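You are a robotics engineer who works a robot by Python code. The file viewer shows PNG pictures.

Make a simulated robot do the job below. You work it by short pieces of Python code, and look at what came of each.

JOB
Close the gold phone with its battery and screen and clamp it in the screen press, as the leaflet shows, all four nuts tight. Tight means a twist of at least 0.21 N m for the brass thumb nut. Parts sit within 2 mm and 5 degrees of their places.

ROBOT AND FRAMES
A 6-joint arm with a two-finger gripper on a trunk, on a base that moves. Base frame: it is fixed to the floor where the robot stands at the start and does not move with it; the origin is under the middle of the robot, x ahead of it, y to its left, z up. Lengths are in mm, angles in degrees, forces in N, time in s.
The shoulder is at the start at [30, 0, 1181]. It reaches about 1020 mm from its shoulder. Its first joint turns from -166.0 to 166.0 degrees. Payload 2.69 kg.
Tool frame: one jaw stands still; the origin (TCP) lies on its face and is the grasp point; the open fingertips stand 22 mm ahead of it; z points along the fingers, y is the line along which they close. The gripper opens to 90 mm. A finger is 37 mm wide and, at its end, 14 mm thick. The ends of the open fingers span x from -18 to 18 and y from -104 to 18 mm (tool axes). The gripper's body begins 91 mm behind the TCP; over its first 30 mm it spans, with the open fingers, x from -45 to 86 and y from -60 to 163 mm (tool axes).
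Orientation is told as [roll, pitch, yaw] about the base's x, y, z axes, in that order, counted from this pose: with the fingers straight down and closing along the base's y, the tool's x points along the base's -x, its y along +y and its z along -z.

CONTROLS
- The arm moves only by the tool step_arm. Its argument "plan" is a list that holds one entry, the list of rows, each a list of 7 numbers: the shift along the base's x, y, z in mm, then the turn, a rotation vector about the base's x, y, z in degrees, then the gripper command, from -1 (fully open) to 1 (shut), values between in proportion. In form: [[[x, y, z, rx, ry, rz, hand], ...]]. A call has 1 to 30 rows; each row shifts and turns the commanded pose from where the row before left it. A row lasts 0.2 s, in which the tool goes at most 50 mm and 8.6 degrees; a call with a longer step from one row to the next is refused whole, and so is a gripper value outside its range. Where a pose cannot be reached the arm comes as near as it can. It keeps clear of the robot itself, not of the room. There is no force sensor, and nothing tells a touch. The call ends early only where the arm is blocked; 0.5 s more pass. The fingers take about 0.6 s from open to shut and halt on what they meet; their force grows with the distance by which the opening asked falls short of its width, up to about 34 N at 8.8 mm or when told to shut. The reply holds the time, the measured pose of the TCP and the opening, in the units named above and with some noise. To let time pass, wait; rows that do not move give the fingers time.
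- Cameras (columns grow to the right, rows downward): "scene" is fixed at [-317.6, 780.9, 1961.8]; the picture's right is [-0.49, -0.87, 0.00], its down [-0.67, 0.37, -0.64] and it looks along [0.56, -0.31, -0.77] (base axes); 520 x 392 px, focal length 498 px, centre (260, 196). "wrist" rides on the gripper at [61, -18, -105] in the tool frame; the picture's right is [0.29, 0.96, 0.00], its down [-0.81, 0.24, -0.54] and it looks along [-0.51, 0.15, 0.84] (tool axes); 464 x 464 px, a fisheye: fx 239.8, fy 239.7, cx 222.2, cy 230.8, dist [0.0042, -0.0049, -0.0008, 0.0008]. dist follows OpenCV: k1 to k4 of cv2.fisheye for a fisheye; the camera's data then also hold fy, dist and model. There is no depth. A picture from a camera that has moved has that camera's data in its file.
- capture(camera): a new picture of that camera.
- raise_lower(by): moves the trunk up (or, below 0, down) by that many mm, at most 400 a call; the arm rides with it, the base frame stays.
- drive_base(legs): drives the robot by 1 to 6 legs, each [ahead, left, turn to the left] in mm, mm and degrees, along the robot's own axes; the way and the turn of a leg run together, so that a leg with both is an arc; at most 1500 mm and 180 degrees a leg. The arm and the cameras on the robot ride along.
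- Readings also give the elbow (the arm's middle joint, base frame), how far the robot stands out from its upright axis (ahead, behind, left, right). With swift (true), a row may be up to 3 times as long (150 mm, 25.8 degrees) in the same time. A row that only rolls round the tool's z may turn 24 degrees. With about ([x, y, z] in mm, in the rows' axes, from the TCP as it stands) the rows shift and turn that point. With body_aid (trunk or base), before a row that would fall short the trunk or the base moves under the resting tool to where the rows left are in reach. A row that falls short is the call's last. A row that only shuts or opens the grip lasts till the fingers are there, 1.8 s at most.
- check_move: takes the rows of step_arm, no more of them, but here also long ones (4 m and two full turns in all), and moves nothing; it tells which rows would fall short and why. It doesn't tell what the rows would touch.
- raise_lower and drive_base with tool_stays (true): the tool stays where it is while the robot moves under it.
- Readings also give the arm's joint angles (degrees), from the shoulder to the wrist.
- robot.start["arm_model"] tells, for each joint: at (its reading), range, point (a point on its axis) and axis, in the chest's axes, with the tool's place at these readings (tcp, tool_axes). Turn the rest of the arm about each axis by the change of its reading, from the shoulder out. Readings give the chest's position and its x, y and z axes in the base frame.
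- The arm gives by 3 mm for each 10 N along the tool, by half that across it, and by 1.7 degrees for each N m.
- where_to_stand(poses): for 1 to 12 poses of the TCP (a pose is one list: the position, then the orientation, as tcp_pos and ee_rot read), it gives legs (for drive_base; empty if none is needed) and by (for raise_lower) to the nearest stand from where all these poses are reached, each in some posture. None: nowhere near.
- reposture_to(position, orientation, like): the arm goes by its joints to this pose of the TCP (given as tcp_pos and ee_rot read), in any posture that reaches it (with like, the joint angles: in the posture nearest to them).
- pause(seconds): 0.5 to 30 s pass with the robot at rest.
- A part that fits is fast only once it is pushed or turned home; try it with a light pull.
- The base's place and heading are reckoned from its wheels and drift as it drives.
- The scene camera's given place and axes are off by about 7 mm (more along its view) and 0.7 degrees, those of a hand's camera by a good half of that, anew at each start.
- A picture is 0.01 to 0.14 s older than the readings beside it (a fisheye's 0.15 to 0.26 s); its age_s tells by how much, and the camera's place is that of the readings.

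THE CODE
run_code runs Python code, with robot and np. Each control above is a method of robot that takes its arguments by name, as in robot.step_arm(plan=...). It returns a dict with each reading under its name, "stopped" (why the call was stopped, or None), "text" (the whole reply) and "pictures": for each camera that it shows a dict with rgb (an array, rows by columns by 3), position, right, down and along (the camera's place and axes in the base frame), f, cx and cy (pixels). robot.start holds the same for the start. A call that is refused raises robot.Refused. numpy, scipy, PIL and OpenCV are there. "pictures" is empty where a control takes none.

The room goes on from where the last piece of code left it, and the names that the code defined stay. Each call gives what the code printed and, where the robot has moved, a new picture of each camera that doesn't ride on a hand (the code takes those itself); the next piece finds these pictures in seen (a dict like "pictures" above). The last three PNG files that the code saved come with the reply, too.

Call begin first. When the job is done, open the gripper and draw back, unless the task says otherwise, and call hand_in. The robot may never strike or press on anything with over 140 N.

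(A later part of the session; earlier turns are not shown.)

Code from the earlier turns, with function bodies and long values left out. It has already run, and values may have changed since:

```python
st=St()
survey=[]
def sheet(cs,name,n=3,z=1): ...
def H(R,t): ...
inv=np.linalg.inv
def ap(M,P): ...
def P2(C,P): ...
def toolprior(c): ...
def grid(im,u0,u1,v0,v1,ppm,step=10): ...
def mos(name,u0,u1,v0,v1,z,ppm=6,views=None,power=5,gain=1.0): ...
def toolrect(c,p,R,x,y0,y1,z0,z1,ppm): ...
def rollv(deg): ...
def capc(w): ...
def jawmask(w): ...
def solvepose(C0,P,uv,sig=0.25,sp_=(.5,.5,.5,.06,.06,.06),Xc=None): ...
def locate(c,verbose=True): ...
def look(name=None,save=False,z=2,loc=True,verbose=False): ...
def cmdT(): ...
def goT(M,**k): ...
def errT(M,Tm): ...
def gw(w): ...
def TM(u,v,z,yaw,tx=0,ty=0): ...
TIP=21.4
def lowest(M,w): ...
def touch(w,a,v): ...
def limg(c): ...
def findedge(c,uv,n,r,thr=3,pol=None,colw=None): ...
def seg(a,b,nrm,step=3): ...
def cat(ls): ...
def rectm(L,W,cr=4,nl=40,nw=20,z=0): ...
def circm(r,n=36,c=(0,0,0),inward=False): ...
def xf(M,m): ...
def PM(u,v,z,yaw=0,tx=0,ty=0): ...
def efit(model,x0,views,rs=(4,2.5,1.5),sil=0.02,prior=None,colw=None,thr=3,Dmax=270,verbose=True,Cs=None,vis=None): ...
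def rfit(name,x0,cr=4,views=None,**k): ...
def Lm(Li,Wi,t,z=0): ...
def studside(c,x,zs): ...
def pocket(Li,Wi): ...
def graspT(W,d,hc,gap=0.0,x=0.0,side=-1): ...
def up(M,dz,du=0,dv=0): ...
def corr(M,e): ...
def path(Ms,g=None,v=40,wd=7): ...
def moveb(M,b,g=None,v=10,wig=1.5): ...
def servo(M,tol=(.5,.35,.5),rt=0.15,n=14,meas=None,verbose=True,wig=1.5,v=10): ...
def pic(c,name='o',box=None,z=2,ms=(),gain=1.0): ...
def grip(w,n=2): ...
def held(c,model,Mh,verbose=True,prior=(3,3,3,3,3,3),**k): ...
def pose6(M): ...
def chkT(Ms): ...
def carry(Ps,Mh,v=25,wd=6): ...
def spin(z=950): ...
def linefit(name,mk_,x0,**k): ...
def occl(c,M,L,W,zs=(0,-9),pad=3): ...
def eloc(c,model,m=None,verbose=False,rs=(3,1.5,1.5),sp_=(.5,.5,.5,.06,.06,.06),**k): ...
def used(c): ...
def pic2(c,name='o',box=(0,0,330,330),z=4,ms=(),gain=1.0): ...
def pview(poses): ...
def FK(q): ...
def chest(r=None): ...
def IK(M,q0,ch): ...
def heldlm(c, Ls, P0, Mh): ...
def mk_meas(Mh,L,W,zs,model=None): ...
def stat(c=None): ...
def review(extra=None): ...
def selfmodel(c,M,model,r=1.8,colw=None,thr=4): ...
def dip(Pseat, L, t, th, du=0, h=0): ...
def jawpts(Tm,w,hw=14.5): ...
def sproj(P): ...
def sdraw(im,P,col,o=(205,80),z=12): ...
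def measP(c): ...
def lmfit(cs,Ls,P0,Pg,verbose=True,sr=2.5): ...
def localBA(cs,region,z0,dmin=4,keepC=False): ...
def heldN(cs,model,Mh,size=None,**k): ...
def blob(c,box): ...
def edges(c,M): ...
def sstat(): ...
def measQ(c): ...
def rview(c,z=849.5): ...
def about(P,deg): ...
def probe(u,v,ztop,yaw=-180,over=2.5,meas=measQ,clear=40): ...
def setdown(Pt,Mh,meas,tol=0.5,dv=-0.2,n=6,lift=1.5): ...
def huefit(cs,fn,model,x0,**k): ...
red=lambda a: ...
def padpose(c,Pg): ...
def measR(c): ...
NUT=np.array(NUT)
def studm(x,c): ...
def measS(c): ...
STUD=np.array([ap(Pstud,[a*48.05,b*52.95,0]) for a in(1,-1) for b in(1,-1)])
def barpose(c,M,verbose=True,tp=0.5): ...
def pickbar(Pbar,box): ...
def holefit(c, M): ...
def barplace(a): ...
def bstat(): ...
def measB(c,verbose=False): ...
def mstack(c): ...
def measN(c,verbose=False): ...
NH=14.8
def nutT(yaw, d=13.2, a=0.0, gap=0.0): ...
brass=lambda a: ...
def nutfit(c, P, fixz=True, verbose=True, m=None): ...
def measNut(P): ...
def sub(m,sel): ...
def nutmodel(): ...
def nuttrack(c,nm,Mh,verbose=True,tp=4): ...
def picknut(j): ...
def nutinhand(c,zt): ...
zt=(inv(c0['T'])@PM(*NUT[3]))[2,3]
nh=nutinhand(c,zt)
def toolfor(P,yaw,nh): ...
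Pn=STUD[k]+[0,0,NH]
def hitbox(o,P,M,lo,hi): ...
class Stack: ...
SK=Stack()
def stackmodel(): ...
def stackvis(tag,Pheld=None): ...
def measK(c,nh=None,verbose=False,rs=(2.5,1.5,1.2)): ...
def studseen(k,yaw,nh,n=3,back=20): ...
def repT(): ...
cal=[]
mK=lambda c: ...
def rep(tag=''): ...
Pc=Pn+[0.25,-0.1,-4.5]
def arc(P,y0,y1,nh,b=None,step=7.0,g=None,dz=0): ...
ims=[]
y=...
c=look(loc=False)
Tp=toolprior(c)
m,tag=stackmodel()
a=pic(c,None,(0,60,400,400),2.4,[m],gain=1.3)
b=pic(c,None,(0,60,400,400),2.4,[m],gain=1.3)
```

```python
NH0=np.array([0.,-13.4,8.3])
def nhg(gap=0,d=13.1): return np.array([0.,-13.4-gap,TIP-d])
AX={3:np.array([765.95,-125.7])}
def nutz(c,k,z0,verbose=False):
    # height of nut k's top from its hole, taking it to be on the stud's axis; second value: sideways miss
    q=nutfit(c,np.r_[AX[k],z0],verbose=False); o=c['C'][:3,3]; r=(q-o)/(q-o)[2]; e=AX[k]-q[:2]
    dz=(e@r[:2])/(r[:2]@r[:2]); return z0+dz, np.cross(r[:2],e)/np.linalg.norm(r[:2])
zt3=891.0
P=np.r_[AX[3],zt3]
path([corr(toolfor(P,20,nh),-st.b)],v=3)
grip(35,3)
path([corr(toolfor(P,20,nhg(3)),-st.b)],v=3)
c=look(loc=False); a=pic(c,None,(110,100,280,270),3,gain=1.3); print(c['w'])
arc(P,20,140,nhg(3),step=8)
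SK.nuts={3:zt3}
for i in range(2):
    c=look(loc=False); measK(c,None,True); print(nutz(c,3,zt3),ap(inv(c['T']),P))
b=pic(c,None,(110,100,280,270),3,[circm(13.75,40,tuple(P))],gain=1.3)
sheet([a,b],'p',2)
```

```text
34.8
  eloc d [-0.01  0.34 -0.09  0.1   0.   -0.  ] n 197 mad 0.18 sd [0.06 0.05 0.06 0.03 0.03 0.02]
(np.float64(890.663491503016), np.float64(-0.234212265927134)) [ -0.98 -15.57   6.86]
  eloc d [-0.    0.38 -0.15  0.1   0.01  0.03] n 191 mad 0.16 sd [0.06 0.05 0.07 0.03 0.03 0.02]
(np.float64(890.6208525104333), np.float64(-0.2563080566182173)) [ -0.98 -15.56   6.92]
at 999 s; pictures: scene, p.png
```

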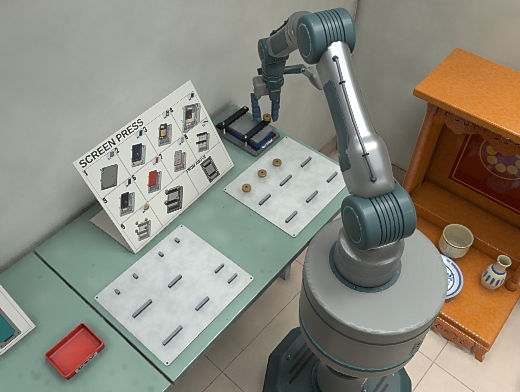

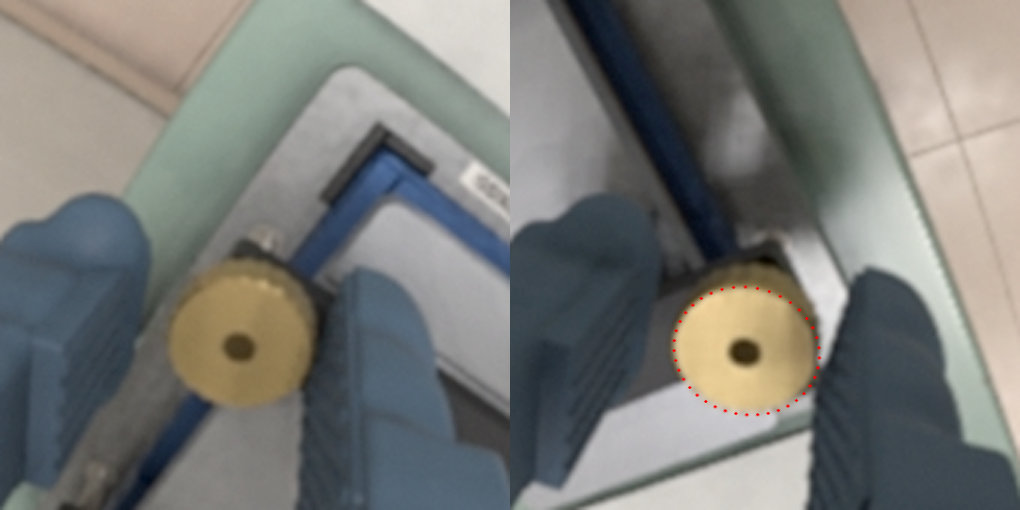

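```python
ZN={3:890.65}; TURN={3:120}; LOG=[]; BI={3:st.b.copy()}
def lag(): return errT(repT(),cmdT())[5]
def seen_nut(k,n=1):
    zs=[]
    for i in range(n):
        c=look(loc=False); measK(c,None); z,s=nutz(c,k,ZN[k]); zs.append(z)
    return c,np.mean(zs),s
def stroke(k,y0=140,y1=20,wg=24.5,d=13.1,push=0.3,nseg=3,lim=0.35,pitch=1.0,back=True):
    P=np.r_[AX[k],ZN[k]]; b=BI[k]; Pp=P-[0,0,push]
    path([corr(toolfor(Pp,y0,nhg(0,d)),-b)],v=3)
    grip(wg,3); w0=st.last['width']; l0=lag(); ls=[];ws=[]; ys=np.linspace(y0,y1,nseg+1); stop=False
    for ya,yb in zip(ys[:-1],ys[1:]):
        arc(Pp,ya,yb,nhg(0,d),b=b,step=8.1); ls.append(lag()); ws.append(st.last['width'])
        if ls[-1]>lim: stop=True; break
    grip(35,3); lo=lag()
    path([corr(toolfor(P,yb,nhg(3,d)),-b)],v=3)
    TURN[k]+=y0-yb
    if back:
        arc(P,yb,y0,nhg(3,d),b=b,step=8.1); c,z,s=seen_nut(k)
        e=errT(c['T'],cmdT())
        if abs(e-b)[:3].max()<2: BI[k]=b+0.15*(e-b)
        ZN[k]=0.5*z+0.5*(ZN[k]-pitch*(y0-yb)/360) if abs(z-ZN[k])<1.5 else ZN[k]; SK.nuts[k]=ZN[k]
        LOG.append((k,TURN[k],z,s,ls,c))
        print(k,'turn',TURN[k],'z %.2f side %.2f'%(z,s),'w',w0,ws,'lag0 %.2f'%l0,np.array(ls),'open %.2f'%lo,'b',BI[k][:3])
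    return stop
for i in range(2):
    if stroke(3): break
sheet([pic(L[-1],None,(110,100,280,270),3,gain=1.3) for L in LOG],'p',3)
```

```text
3 turn 240.0 z 890.43 side -0.10 w 27.3 [27.3, 27.3, 27.3] lag0 0.01 [-0.29 -0.49  0.01] open -0.29 b [ 1.23  2.25 -1.84]
3 turn 360.0 z 890.02 side -0.20 w 27.2 [27.2, 27.2, 27.2] lag0 -0.09 [-0.19 -0.19 -0.19] open -0.19 b [ 1.29  2.29 -2.01]
at 1022 s; pictures: scene, p.png
```

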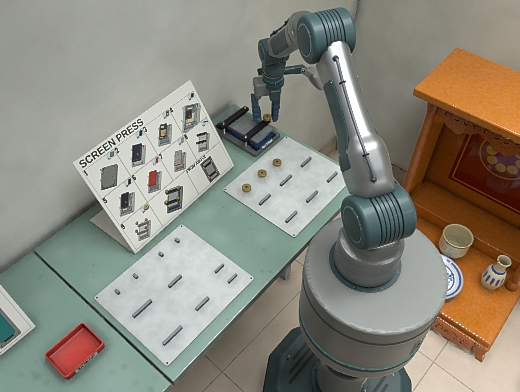

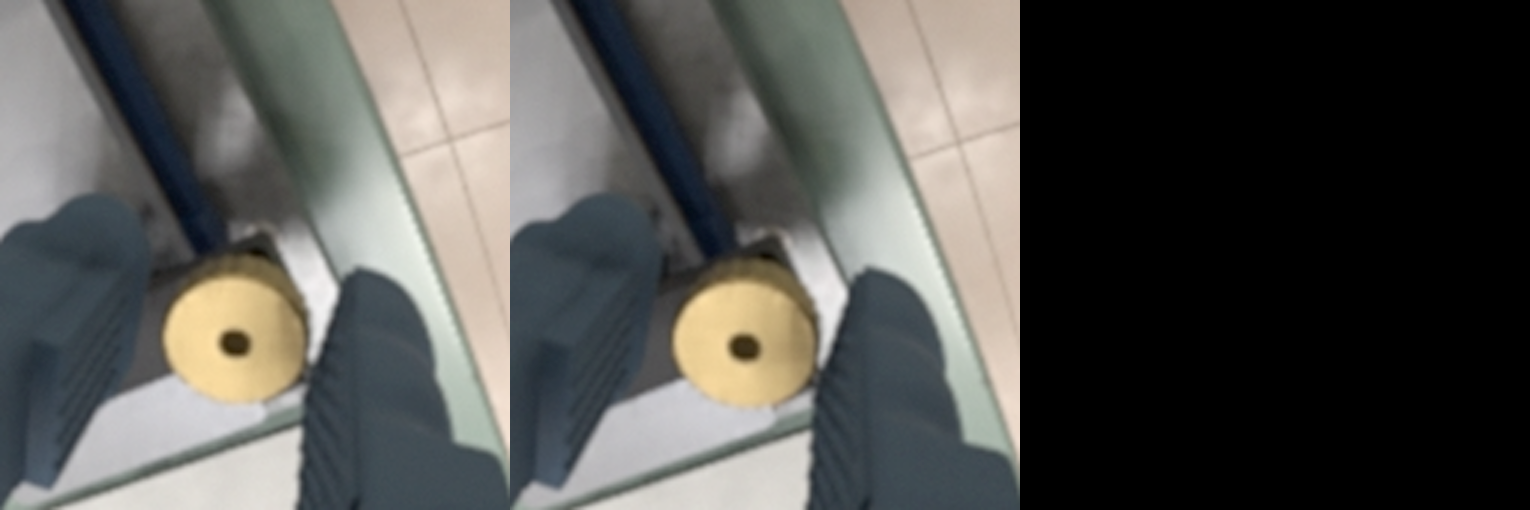

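```python
for i in range(2):
    if stroke(3): break
# lift clear and go to nut 2
path([up(cmdT(),30)],v=12)
j=2
Ta=up(PM(*NUT[j])@nutT(90,gap=.4),22)
Mid=H(Ta[:3,:3],[Ta[0,3],Ta[1,3],930])
print(chkT([Mid,Ta]))
grip(36+3); path([Mid],v=35); grip(36)
path([Ta],v=25)
c=look(); print(errT(c['T'],cmdT()),c['w'])
pic(c,'a',None,2,[circm(13.75,40,tuple(NUT[j]))],gain=1.2)
```

```text
3 turn 480.0 z 889.61 side -0.27 w 27.1 [26.6, 26.6, 27.2] lag0 -0.17 [-0.37 -0.47 -0.07] open -0.27 b [ 1.29  2.29 -2.01]
3 turn 600.0 z 889.30 side -0.22 w 26.9 [26.9, 26.9, 26.9] lag0 -0.27 [-0.27 -0.27 -0.17] open -0.37 b [ 1.41  2.28 -2.11]
None
[ 2.06  3.92 -1.13 -0.09 -0.14 -0.25] 35.8
at 1051 s; pictures: scene, a.png
```

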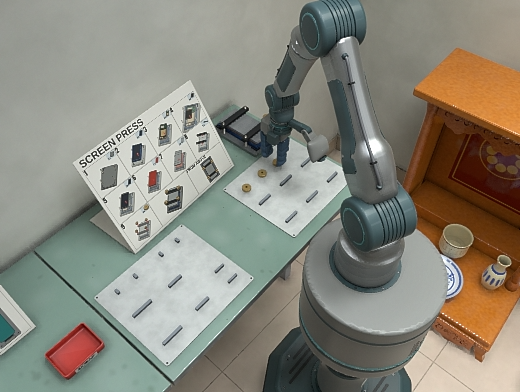

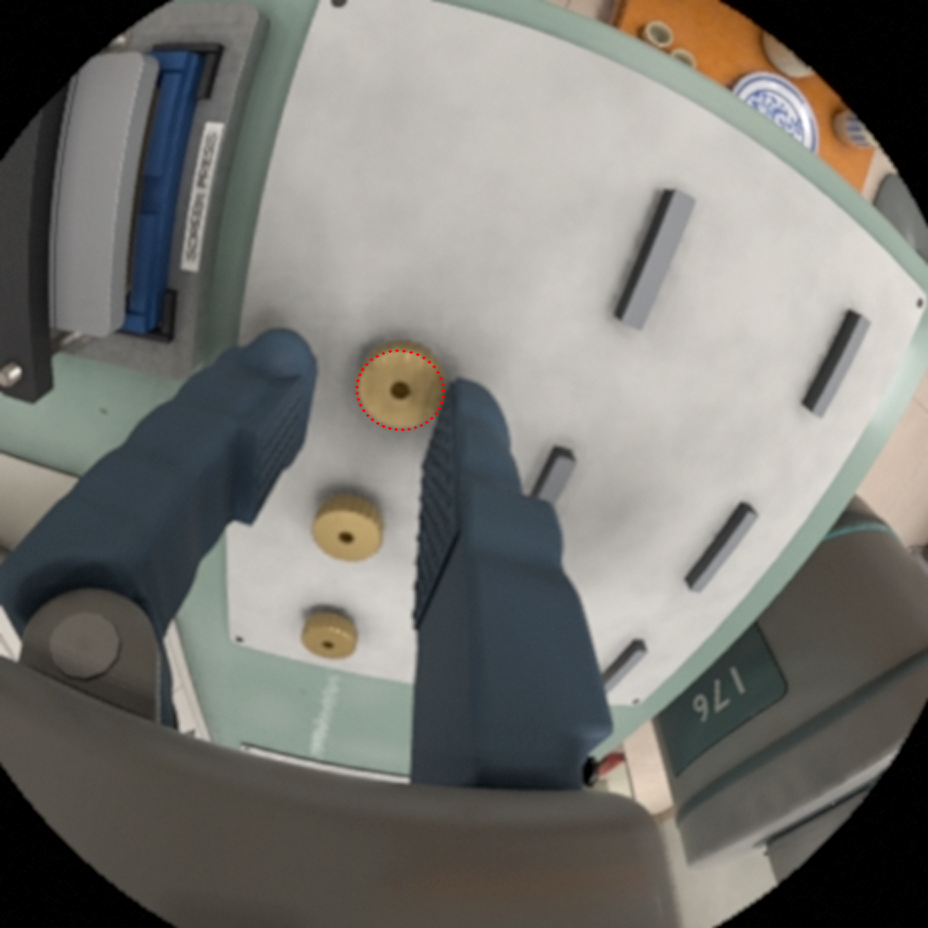

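```python
def fetch(j,c):
    global nh,zt
    st.b=errT(c['T'],cmdT()); Tg=PM(*NUT[j])@nutT(90,gap=.3)
    c=servo(up(Tg,16,-1),tol=(.7,.8,1),rt=.3,meas=measNut(NUT[j]),n=6)
    moveb(up(Tg,1.5,-1),st.b,v=6)
    Mh,nm,c,c0=picknut(j)
    zt=(inv(c0['T'])@PM(*NUT[j]))[2,3]; nh=nutinhand(c,zt); print('nh',nh)
    return c,c0
c,c0=fetch(2,c)
sheet([pic(x,None,(110,120,280,290),3.5,[xf(x['T'],circm(13.75,40,tuple(nh)))],gain=1.3) for x in (c0,c)],'p',2)
```

```text
servo it 1 err [-0.62  0.57 -0.29 -0.06 -0.14  0.18] bias [ 1.75  4.21 -1.27 -0.12 -0.21 -0.16] w 35.8
servo it 7 err [ 0.29 -0.52 -0.03 -0.22 -0.19  0.17] bias [-0.47  2.4  -1.79 -0.02 -0.32 -0.06] w 35.8
(np.float64(826.3970192350112), np.float64(832.4158565647824)) [-0.22  0.43  0.  ]
  nut d [ 0.04 -0.02 -0.03  0.03  0.22] n 66 mad 0.04 sd [0.1  0.05 0.2  0.57 0.53]
  nut d [ 0.02  0.3   0.36 -0.09 -0.08] n 62 mad 0.17 sd [0.12 0.05 0.23 0.67 0.69]
27.2
  nut d [-0.1   0.16  0.31  0.82  0.59] n 66 mad 0.19 sd [0.12 0.05 0.22 0.62 0.56]
26.5
  nut d [-0.21  0.24  0.32 -1.49  0.31] n 63 mad 0.15 sd [0.12 0.05 0.23 0.64 0.67]
26.5 [642.27 -25.75 853.61  -0.59   0.96  90.01] in tool [  -0.27  -13.06    7.25  179.46   -0.83 -179.83]
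nh [ -0.81 -13.12   8.21]
at 1066 s; pictures: scene, p.png
```

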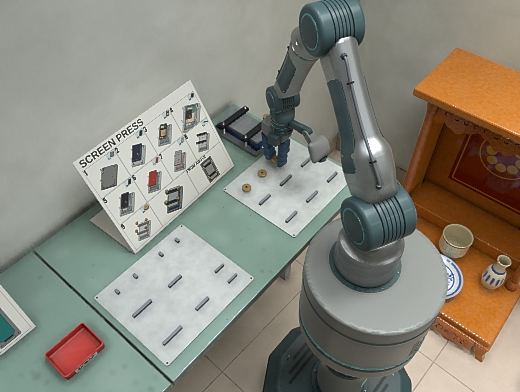

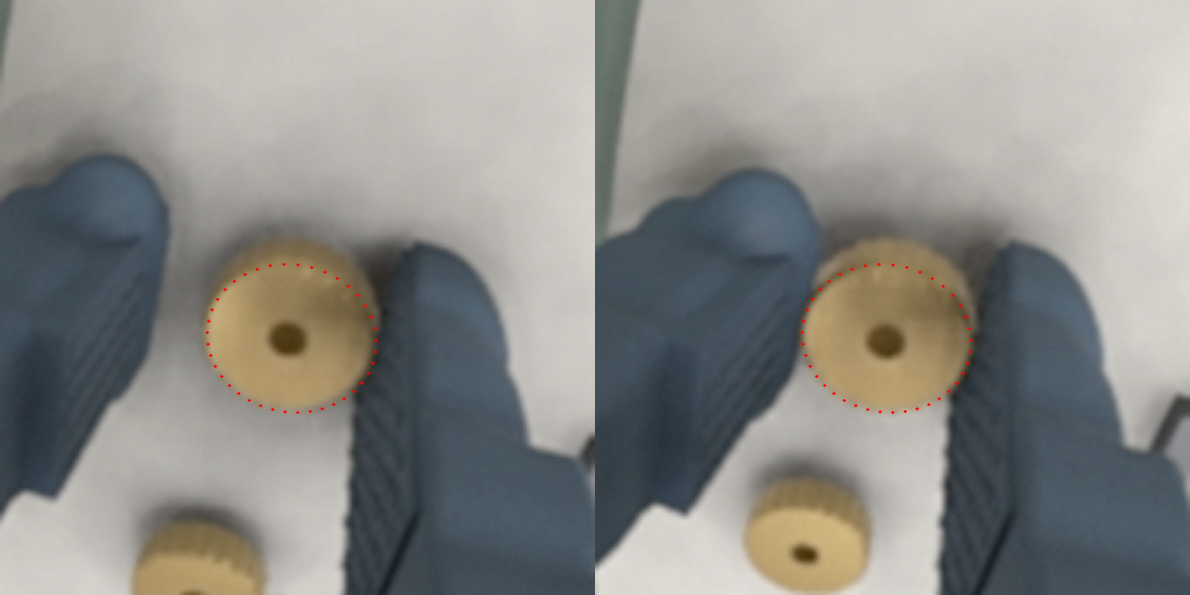

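```python
def carry(k,yaw=140):
    global Pn
    Pn=STUD[k]+[0,0,NH]; M=toolfor(Pn+[0,0,5],yaw,nh); M=up(M,0,*(-20*M[:2,0]))
    C0=cmdT(); A=up(C0,935-C0[2,3]); B=up(M,935-M[2,3])
    Ms=[A]
    if A[1,3]>-10: Ms.append(up(A,0,0,-20-A[1,3]))
    Ms+=[B]; chkT(Ms+[M]); path(Ms,v=30)
    c=look(loc=False); st.b=errT(toolprior(c),cmdT()); moveb(M,st.b,v=10)
    c=look(loc=False); measK(c,nh,True); st.b=errT(c['T'],cmdT()); print('b',st.b,c['q'],nutinhand(c,zt)-nh)
    u=P2(c['C'],STUD[k]).astype(int)
    sheet([pic(c,None,None,2,[stackmodel()[0]],gain=1.3),pic(c,None,(u[0]-58,u[1]-40,u[0]+58,u[1]+76),8,[circm(3,24,tuple(STUD[k]))],gain=1.3)],'p',2)
    return c
c=carry(2)
```

```text
eloc d [ 0.33  0.08 -0.34  0.08 -0.05  0.06] n 226 mad 0.17 sd [0.04 0.05 0.07 0.03 0.03 0.02]
b [ 0.06  0.47 -2.16  0.1  -0.38 -0.34] [19.5, 39.3, 0.0, 98.9, 0.0, 41.7, -159.9] [-0.04  0.    0.  ]
at 1070 s; pictures: scene, p.png
```

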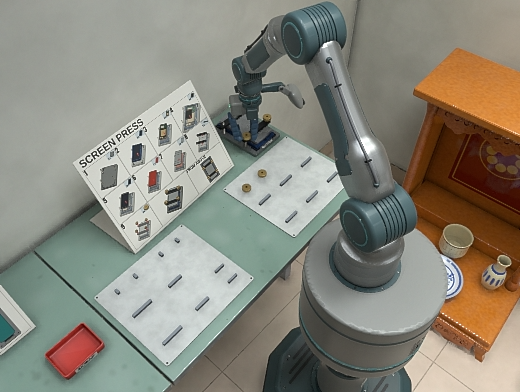

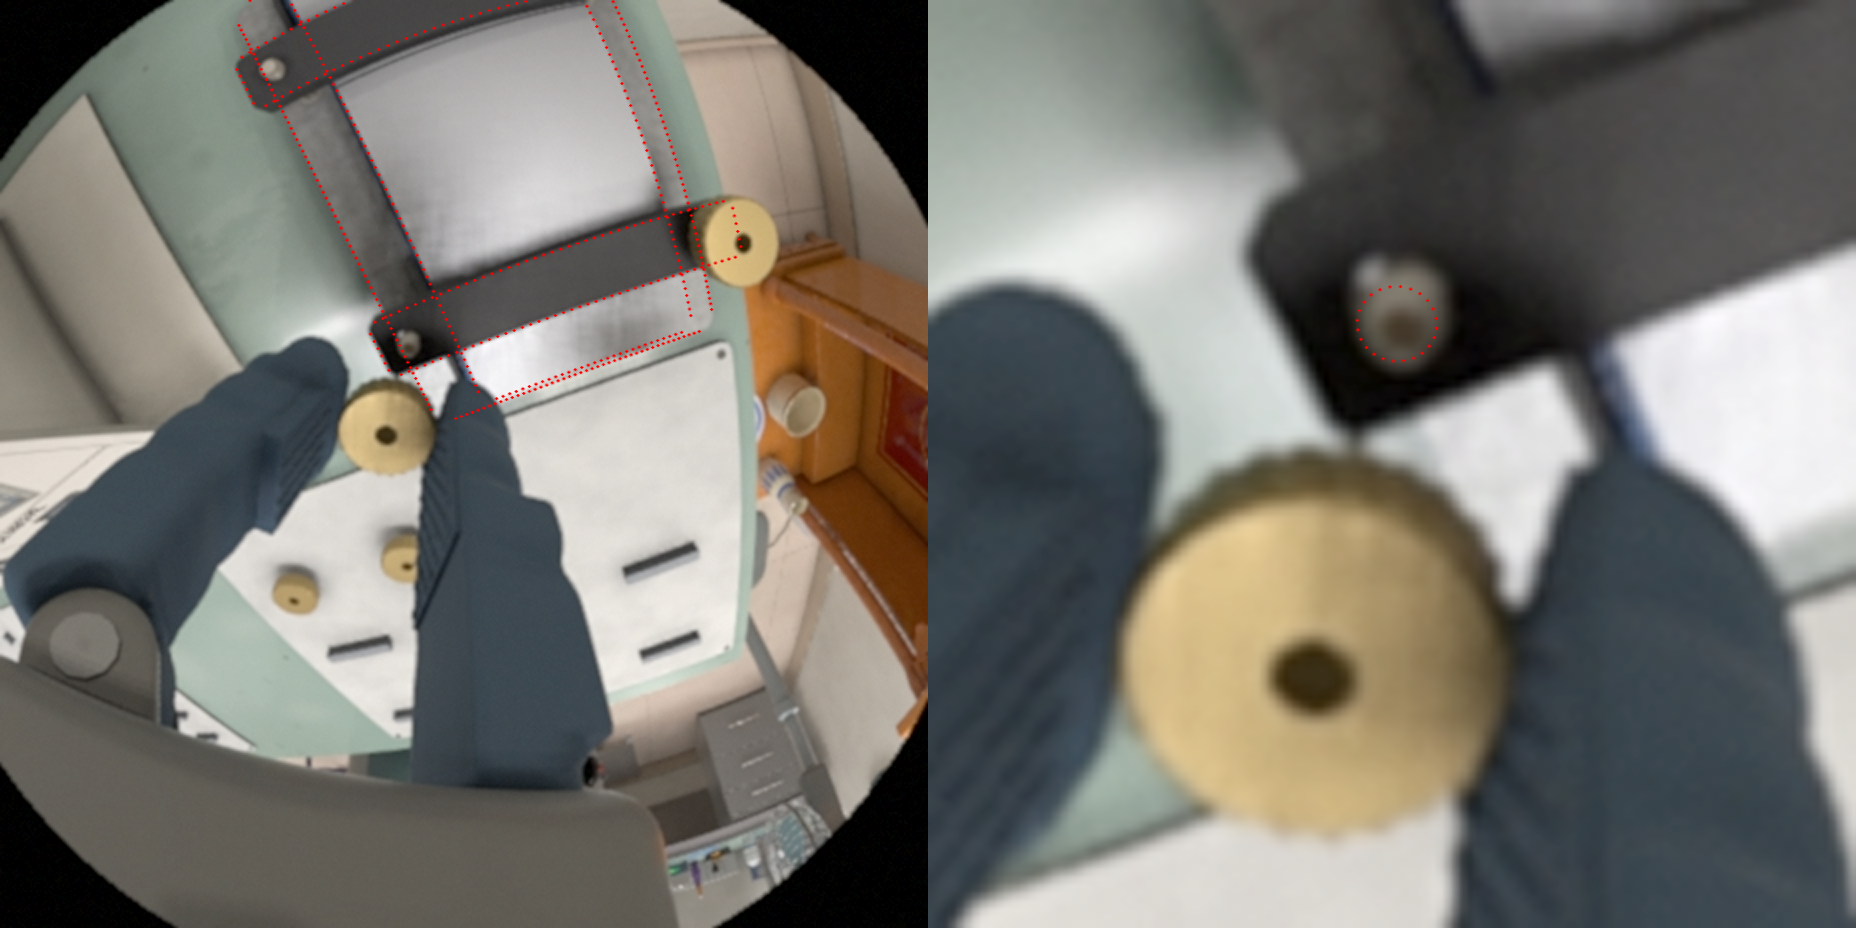

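```python
def seat(k,yaw=140):
    global Pn
    Pn=np.r_[AX[k],STUD[k][2]+NH]; es=[]
    for dz in [6,4,6,4,2]:
        moveb(toolfor(Pn+[0,0,dz],yaw,nh),st.b,v=8); c=look(loc=False); measK(c,nh); es.append(errT(c['T'],cmdT())); st.b=np.mean(es,0)
        print('  nut',ap(c['T'],nh)-Pn)
    print('b',st.b); BI[k]=st.b.copy()
    for i in range(6):
        e=ap(c['T'],nh)-Pn
        if np.linalg.norm(e[:2])<0.8: break
        moveb(toolfor(Pn+[0,0,2+2*((i+1)%2)],yaw,nh),st.b,v=8); c=look(loc=False); measK(c,nh); print('  nut',ap(c['T'],nh)-Pn)
    ims=[]
    for dz in [-1,-3,-4.8]:
        moveb(toolfor(Pn+[0,0,dz],yaw,nh),st.b,v=2,wig=0); c=rep(); ims.append(pic(c,None,(130,120,260,260),3.5,gain=1.3))
        if (ap(c['T'],nh)-Pn)[2]-dz>2.2: print('stuck high'); break
    sheet(ims,'p',3)
    return c
AX[2]=np.array([765.9,-19.9])
c=seat(2)
```

```text
nut [0.45 0.51 5.9 ]
  nut [ 0.06 -0.28  4.22]
  nut [ 0.41 -0.47  5.65]
  nut [1.46 0.   3.99]
  nut [0.18 0.25 1.64]
b [ 1.09  0.73 -2.33  0.19 -0.16 -0.45]
 cmd [-0. -0. -1.] nut [ 0.6   0.5  -0.92] inhand [-0.03  0.01] rot [ 0.18 -0.02 -0.45] rep z 0.09 26.5
 cmd [-0. -0. -3.] nut [ 0.55  0.45 -1.15] inhand [-0.03 -0.01] rot [ 0.26 -0.08 -0.45] rep z 1.89 26.5
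 cmd [-0.  -0.  -4.8] nut [-0.51  0.39 -3.82] inhand [-0.19  0.09] rot [ 0.18 -0.02 -0.35] rep z 1.69 26.5
at 1079 s; pictures: scene, p.png
```

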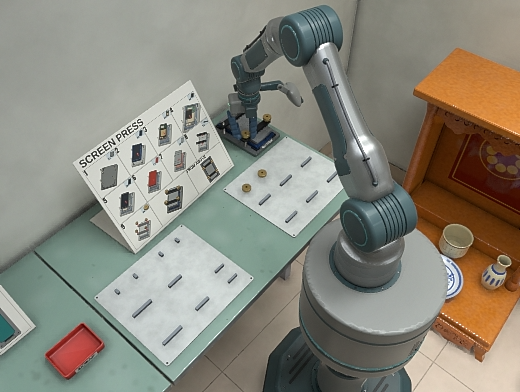

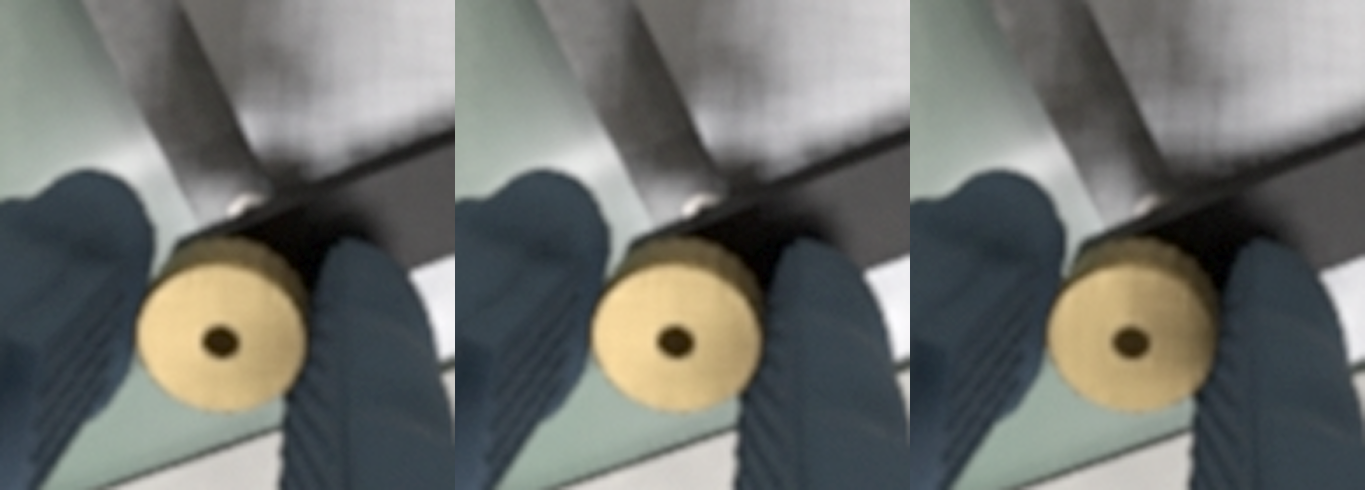

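```python
def first(k,y0=140,y1=20):
    Pc=Pn+[0,0,-4.8]; y=y0
    for yb in np.linspace(y0,y1,5)[1:]:
        arc(Pc,y,yb,nh,b=BI[k]); y=yb; robot.pause(seconds=0.5)
        e=errT(repT(),cmdT())-BI[k]; print('  ',yb,e,st.last['width'])
        if lag()>0.6: print('lag!'); return
    P=Pn+[0,0,-3.7]; ZN[k]=P[2]; TURN[k]=y0-y1; SK.nuts[k]=P[2]
    path([corr(toolfor(P,y1,nh),-BI[k])],v=3); grip(35,3)
    path([corr(toolfor(P,y1,nhg(3)),-BI[k])],v=3)
    arc(P,y1,y0,nhg(3),b=BI[k],step=8)
    c,z,s=seen_nut(k,2); print('z',z,'side',s); LOG.append((k,TURN[k],z,s,[],c)); 
    if abs(z-P[2])<1.2: ZN[k]=z
    return c
c=first(2)
sheet([pic(c,None,(110,100,280,270),3,[circm(13.75,40,tuple(np.r_[AX[2],ZN[2]]))],gain=1.3)],'p',1)
```

```text
110.0 [-0.62  0.58  0.39 -0.35  0.08  0.3 ] 26.5
   80.0 [ 0.06 -0.02 -0.41 -0.49  0.08  0.2 ] 26.5
   50.0 [-0.14  1.01  0.89 -0.36  0.04  0.4 ] 26.5
   20.0 [ 0.42  1.48  0.59 -0.43  0.59  0.3 ] 26.5
z 891.6293857756839 side -0.039847216985789705
at 1093 s; pictures: scene, p.png
```

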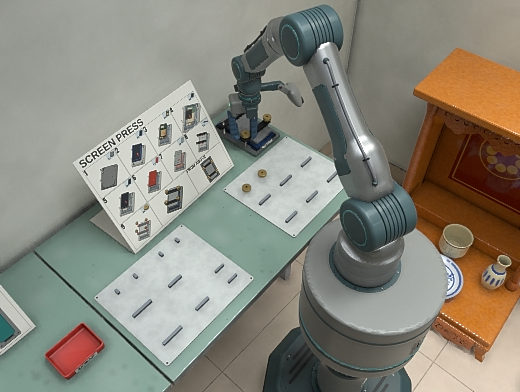

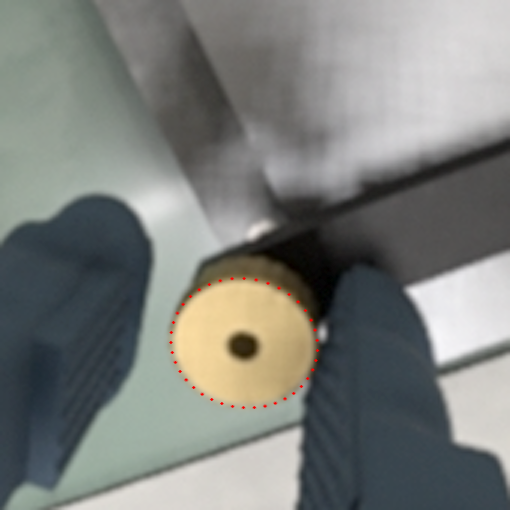

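```python
BI[2]=BI[2]+[0,.4,0.1,-0.2,0.1,0.15]
for i in range(4):
    if stroke(2,push=1.2): break
sheet([pic(L[-1],None,(110,100,280,270),2.2,gain=1.3) for L in LOG[-5:]],'p',5)
```

```text
2 turn 240.0 z 891.36 side -0.06 w 26.8 [26.8, 26.8, 26.8] lag0 0.10 [-0.3 -0.5 -0.4] open -0.40 b [ 1.2   1.32 -2.39]
2 turn 360.0 z 891.05 side -0.02 w 26.9 [26.9, 26.9, 26.9] lag0 -0.32 [-0.32 -0.32 -0.22] open -0.22 b [ 1.13  1.5  -2.54]
2 turn 480.0 z 890.84 side -0.01 w 26.2 [26.8, 26.8, 26.8] lag0 -0.32 [-0.12 -0.52  0.08] open -0.22 b [ 0.96  1.55 -2.59]
2 turn 600.0 z 890.37 side 0.04 w 26.7 [26.7, 26.7, 26.7] lag0 -0.33 [-0.13 -0.33 -0.23] open -0.23 b [ 0.77  1.62 -2.76]
at 1138 s; pictures: scene, p.png
```

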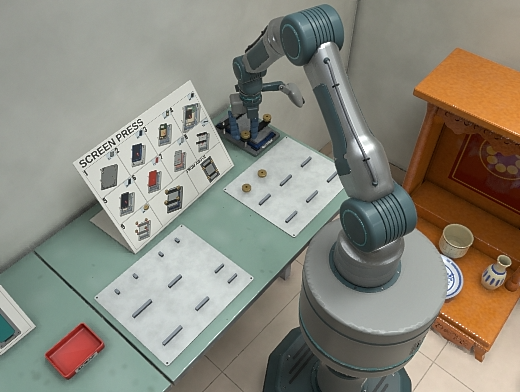

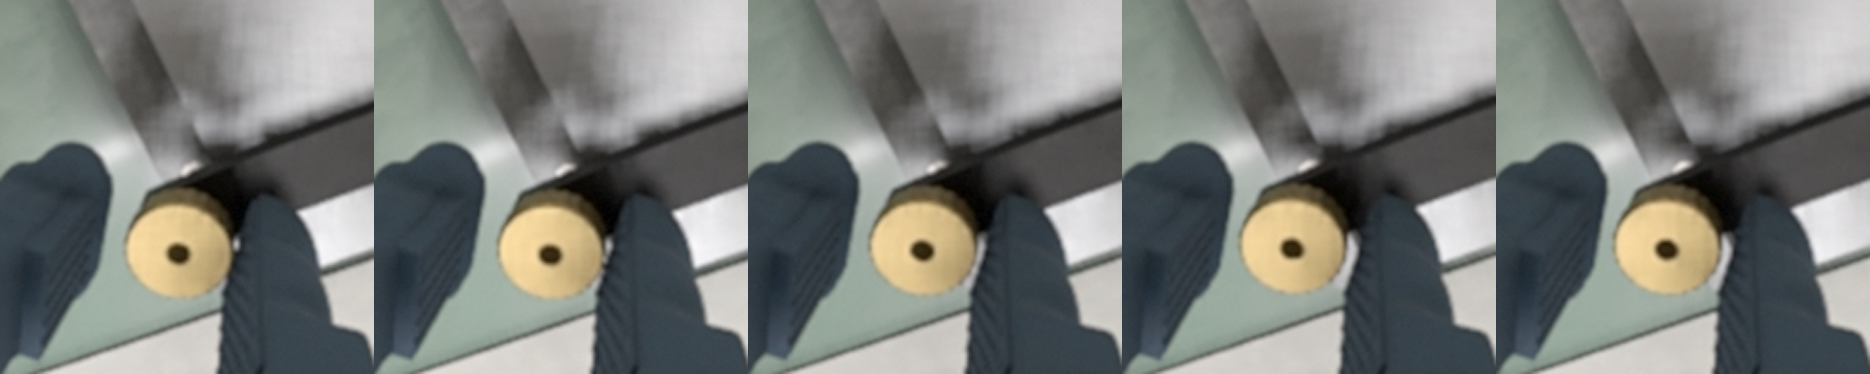

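```python
def tonut(j):
    path([up(cmdT(),30)],v=12)
    Ta=up(PM(*NUT[j])@nutT(90,gap=.4),22)
    Mid0=H(Ta[:3,:3],[Ta[0,3],-25,932]); Mid=H(Ta[:3,:3],[Ta[0,3],Ta[1,3],900])
    chkT([Mid0,Mid,Ta])
    grip(39); path([Mid0],v=35); grip(36); path([Mid,Ta],v=25)
    c=look(); print(errT(c['T'],cmdT()),c['w'])
    pic(c,'a',None,1.5,[circm(13.75,40,tuple(NUT[j]))],gain=1.2)
    return c
c=tonut(1)
```

```text
[ 1.72  1.86 -4.01 -0.22 -0.23 -0.08] 35.5
at 1145 s; pictures: scene, a.png
```

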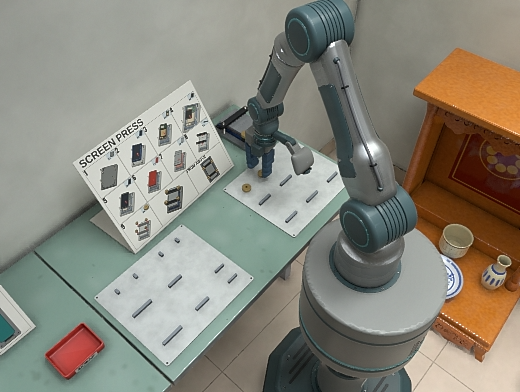

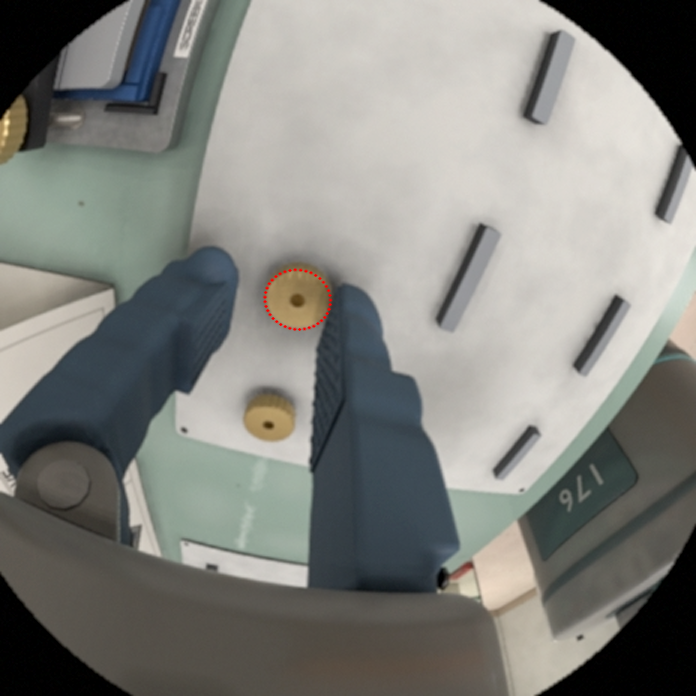

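```python
c,c0=fetch(1,c)
sheet([pic(x,None,(110,120,280,290),3.5,[xf(x['T'],circm(13.75,40,tuple(nh)))],gain=1.3) for x in (c0,c)],'p',2)
```

```text
servo it 2 err [-0.55  0.44  0.78  0.22  0.13 -0.08] bias [ 1.49  2.51 -3.2  -0.21 -0.24 -0.16] w 35.5
servo it 4 err [ 0.2   0.48  0.14  0.05 -0.03 -0.13] bias [ 0.06  2.62 -3.01 -0.1  -0.31 -0.4 ] w 35.5
(np.float64(826.619005590213), np.float64(832.5247980708954)) [-0.2   0.09  0.  ]
  nut d [ 0.   -0.19  0.04  1.72  0.3 ] n 46 mad 0.07 sd [0.11 0.24 0.29 2.12 1.34]
  nut d [-0.19  0.3  -0.91 -2.23 -0.94] n 46 mad 0.21 sd [0.14 0.27 0.32 2.45 1.58]
27.9
  nut d [-0.13  0.59  0.28 -2.89 -0.4 ] n 46 mad 0.15 sd [0.14 0.25 0.32 2.29 1.47]
27.0
  nut d [-0.26 -0.02 -0.12  0.05 -1.45] n 46 mad 0.15 sd [0.15 0.26 0.29 2.48 1.68]
27.0 [646.37  38.99 852.34  -3.12  -2.48  90.52] in tool [  1.03 -13.14   9.06 176.68   2.42 179.77]
nh [  1.01 -13.37   8.34]
at 1157 s; pictures: scene, p.png
```

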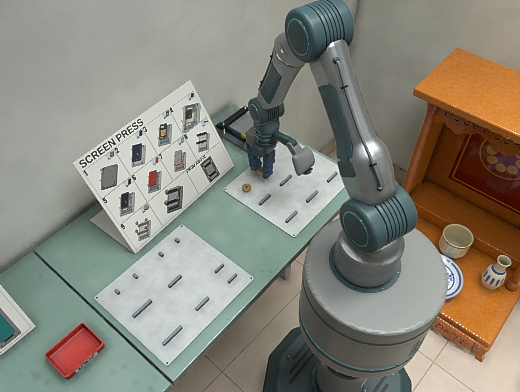

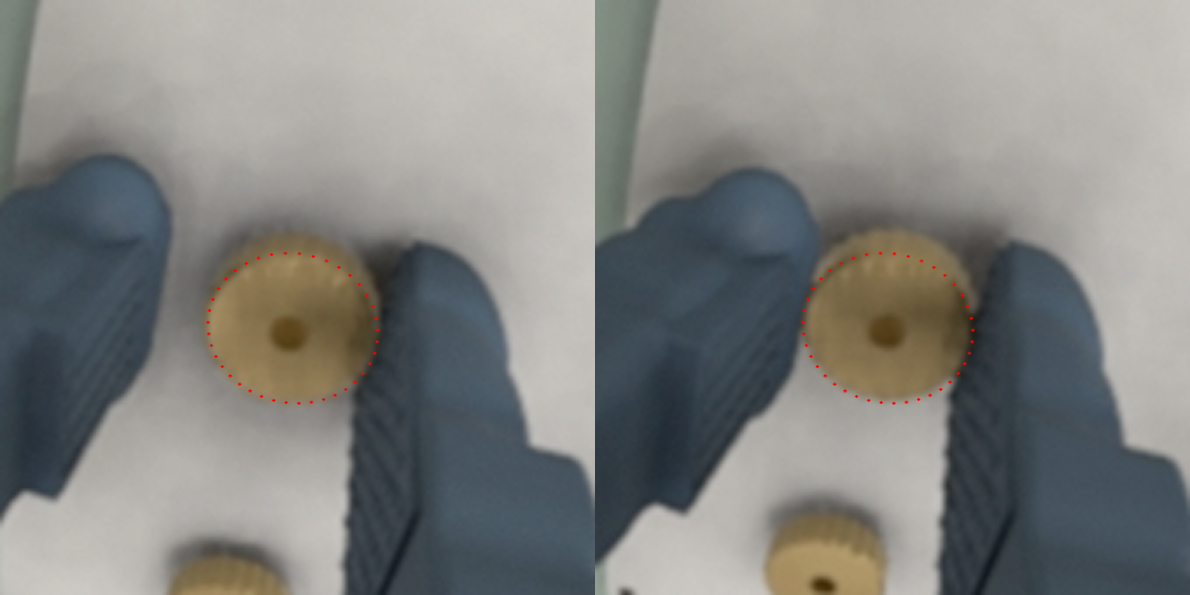

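```python
c=carry(1,132)
```

```text
eloc d [ 1.32  0.68 -0.59  0.08  0.06  0.01] n 101 mad 0.19 sd [0.07 0.07 0.11 0.04 0.04 0.03]
b [ 1.43  1.57 -2.53 -0.09 -0.39 -0.12] [24.8, 54.5, 0.0, 68.1, 0.1, 57.1, -157.1] [ 0.09 -0.03  0.  ]
at 1162 s; pictures: scene, p.png
```

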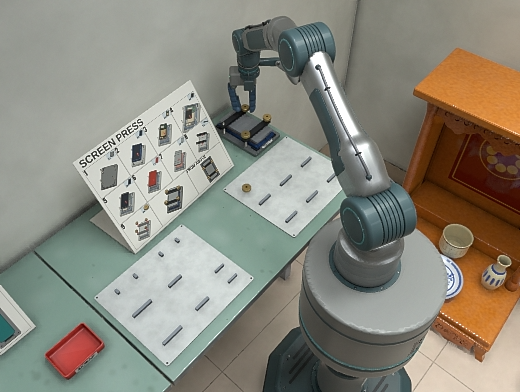

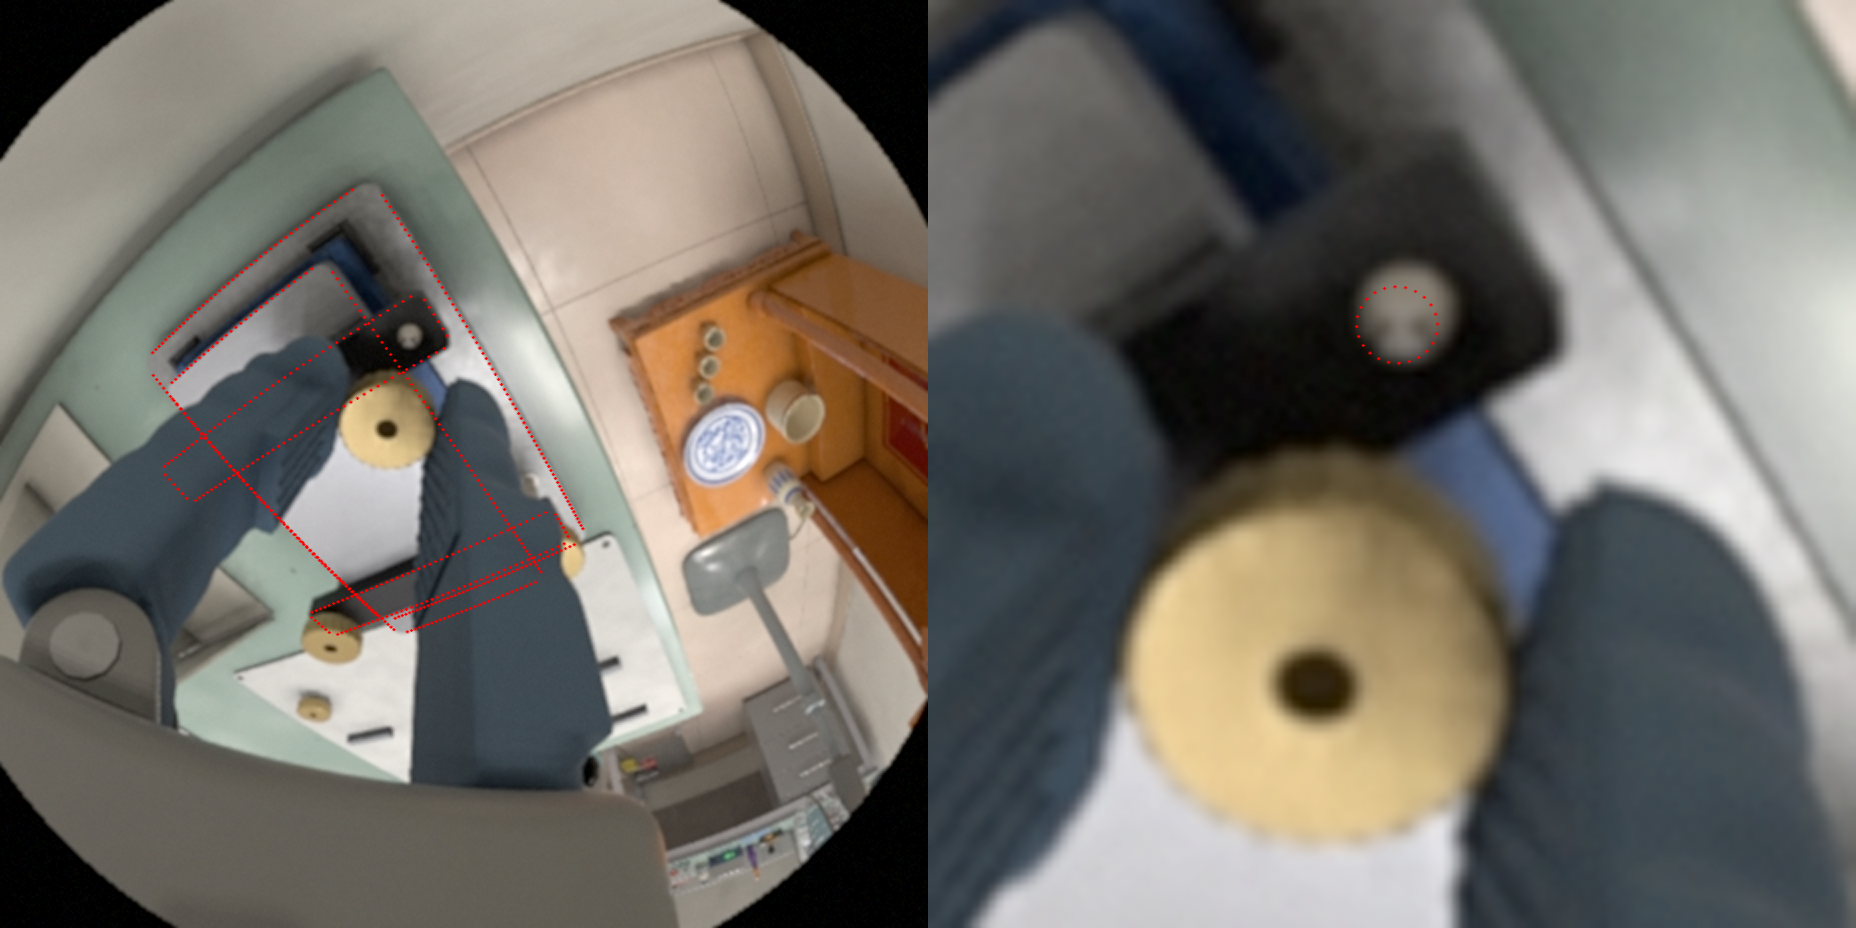

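```python
AX[1]=np.array([861.75,-125.95])
c=seat(1,132)
```

```text
nut [-0.81  0.13  6.  ]
  nut [ 0.57 -0.54  2.84]
  nut [ 0.51 -0.06  5.87]
  nut [0.18 0.96 4.18]
  nut [0.76 0.72 2.42]
b [ 1.23  1.79 -3.08  0.04 -0.55 -0.2 ]
  nut [-0.33  1.14  3.89]
  nut [-0.57  0.21  2.19]
 cmd [-0. -0. -1.] nut [ 0.2   0.11 -1.48] inhand [ 0.61 -0.02] rot [-0.1 -0.4 -0.3] rep z 0.86 27.0
 cmd [-0. -0. -3.] nut [ 0.15  0.09 -1.49] inhand [ 0.63 -0.01] rot [-0.03 -0.48 -0.3 ] rep z 2.86 27.0
 cmd [-0.  -0.  -4.8] nut [ 0.06  0.2  -1.56] inhand [ 0.62 -0.03] rot [-0.04 -0.76 -0.3 ] rep z 4.66 27.0
stuck high
at 1173 s; pictures: scene, p.png
```

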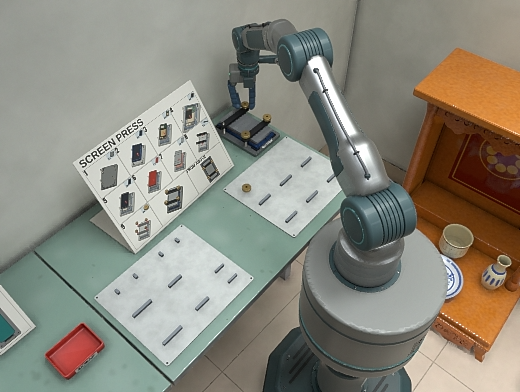

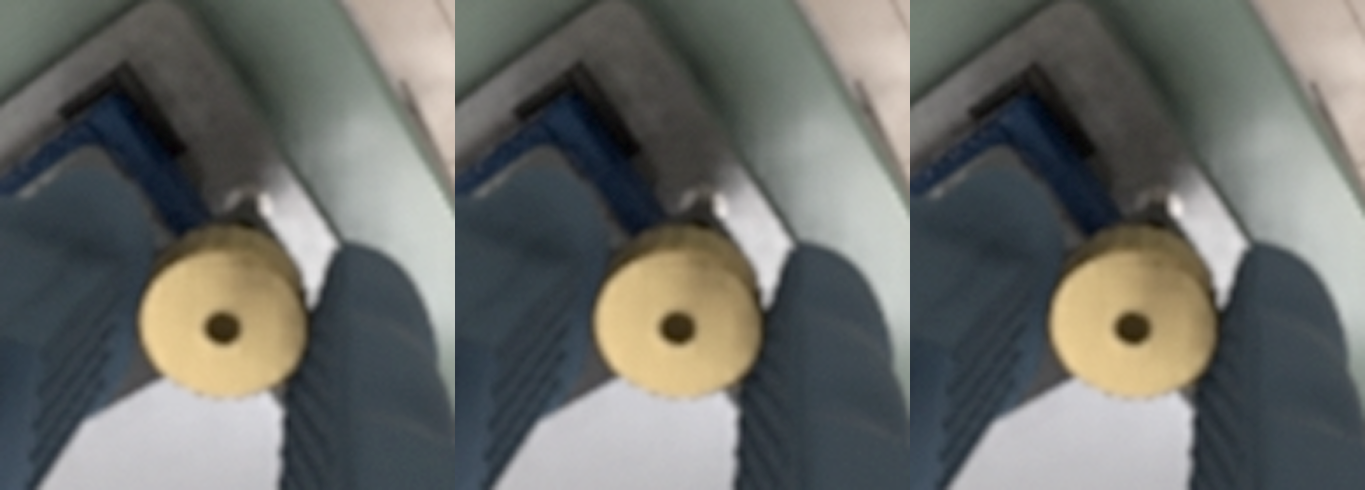

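```python
cS=c
moveb(toolfor(Pn+[0,0,4],132,nh),st.b,v=3); c=rep()
M=toolfor(Pn+[0,0,5],132,nh); M=up(M,0,*(-20*M[:2,0])); moveb(M,st.b,v=8); c1=rep()
names=[s['name'] for s in survey]
cb=[s for s in survey if abs(pose6(s['T'])[0]-838)<8 and s['w']<28 and s is not c1][-1]
print(pose6(cb['T']),pose6(c1['T']))
def nutov(c,nh_): 
    return [xf(c['T'],circm(13.75,60,tuple(nh_))),xf(c['T'],circm(13.75,60,tuple(nh_+[0,0,10])))]
sheet([pic(x,None,(160,170,230,245),9,nutov(x,nh),gain=1.5) for x in (cb,cS,c1)],'p',3)
```

```text
cmd [-0. -0.  4.] nut [-0.88 -0.02  4.49] inhand [ 1.46 -0.96] rot [ 0.12 -0.34 -0.3 ] rep z -0.04 22.9
Traceback (most recent call last):
  File "code105", line 4, in rep
    c=look(loc=False); measK(c,nh); n2=nutinhand(c,zt)
                                       ~~~~~~~~~^^^^^^
  File "code98", line 4, in nutinhand
    x=efit(lambda x: xf(Tt,circm(x[2],24,(x[0],x[1],zt),True)),[0.3,-13.4,2.55],[d],colw=(-.5,-.4,-.1),sil=1,rs=(3,2,1.5),prior=(3,3,.1),verbose=False)
  File "code34", line 53, in efit
    o=least_squares(f,x); x=o.x
  File "code34", line 50, in f
    P=model(x)[0]; e=np.concatenate([((P2(C,P[i])-q)*n).sum(1) for C,i,q,n,_ in data])/0.25
                     ~~~~~~~~~~~~~~^^^^^^^^^^^^^^^^^^^^^^^^^^^^^^^^^^^^^^^^^^^^^^^^^^^
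ValueError: need at least one array to concatenate
at 1176 s; pictures: scene
```

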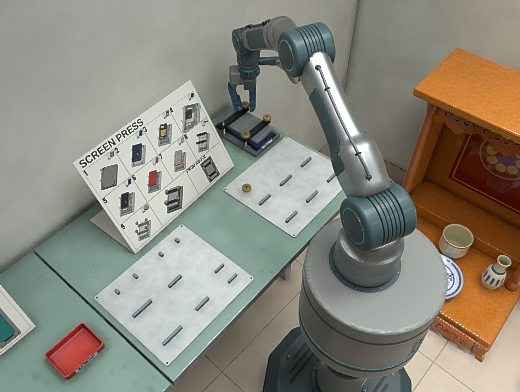

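```python
c1=look(loc=False); measK(c1,None,True); print(c1['w'],pose6(c1['T']))
P=np.r_[AX[1],893]
ims=[pic(x,None,(130,110,270,250),4.5,[circm(13.75,60,tuple(P))],gain=1.4) for x in (cS,c,c1)]
sheet(ims,'p',3)
pic(c1,'a',None,2,gain=1.3)
print(nutz(c1,1,893))
```

```text
eloc d [ 0.15  0.57 -0.66  0.08  0.06  0.01] n 108 mad 0.21 sd [0.07 0.07 0.12 0.04 0.04 0.03]
22.9 [ 836.85 -120.4   907.79  179.98    0.13  -48.11]
(np.float64(891.7664743417772), np.float64(0.20902952408034303))
at 1177 s; pictures: scene, p.png, a.png
```

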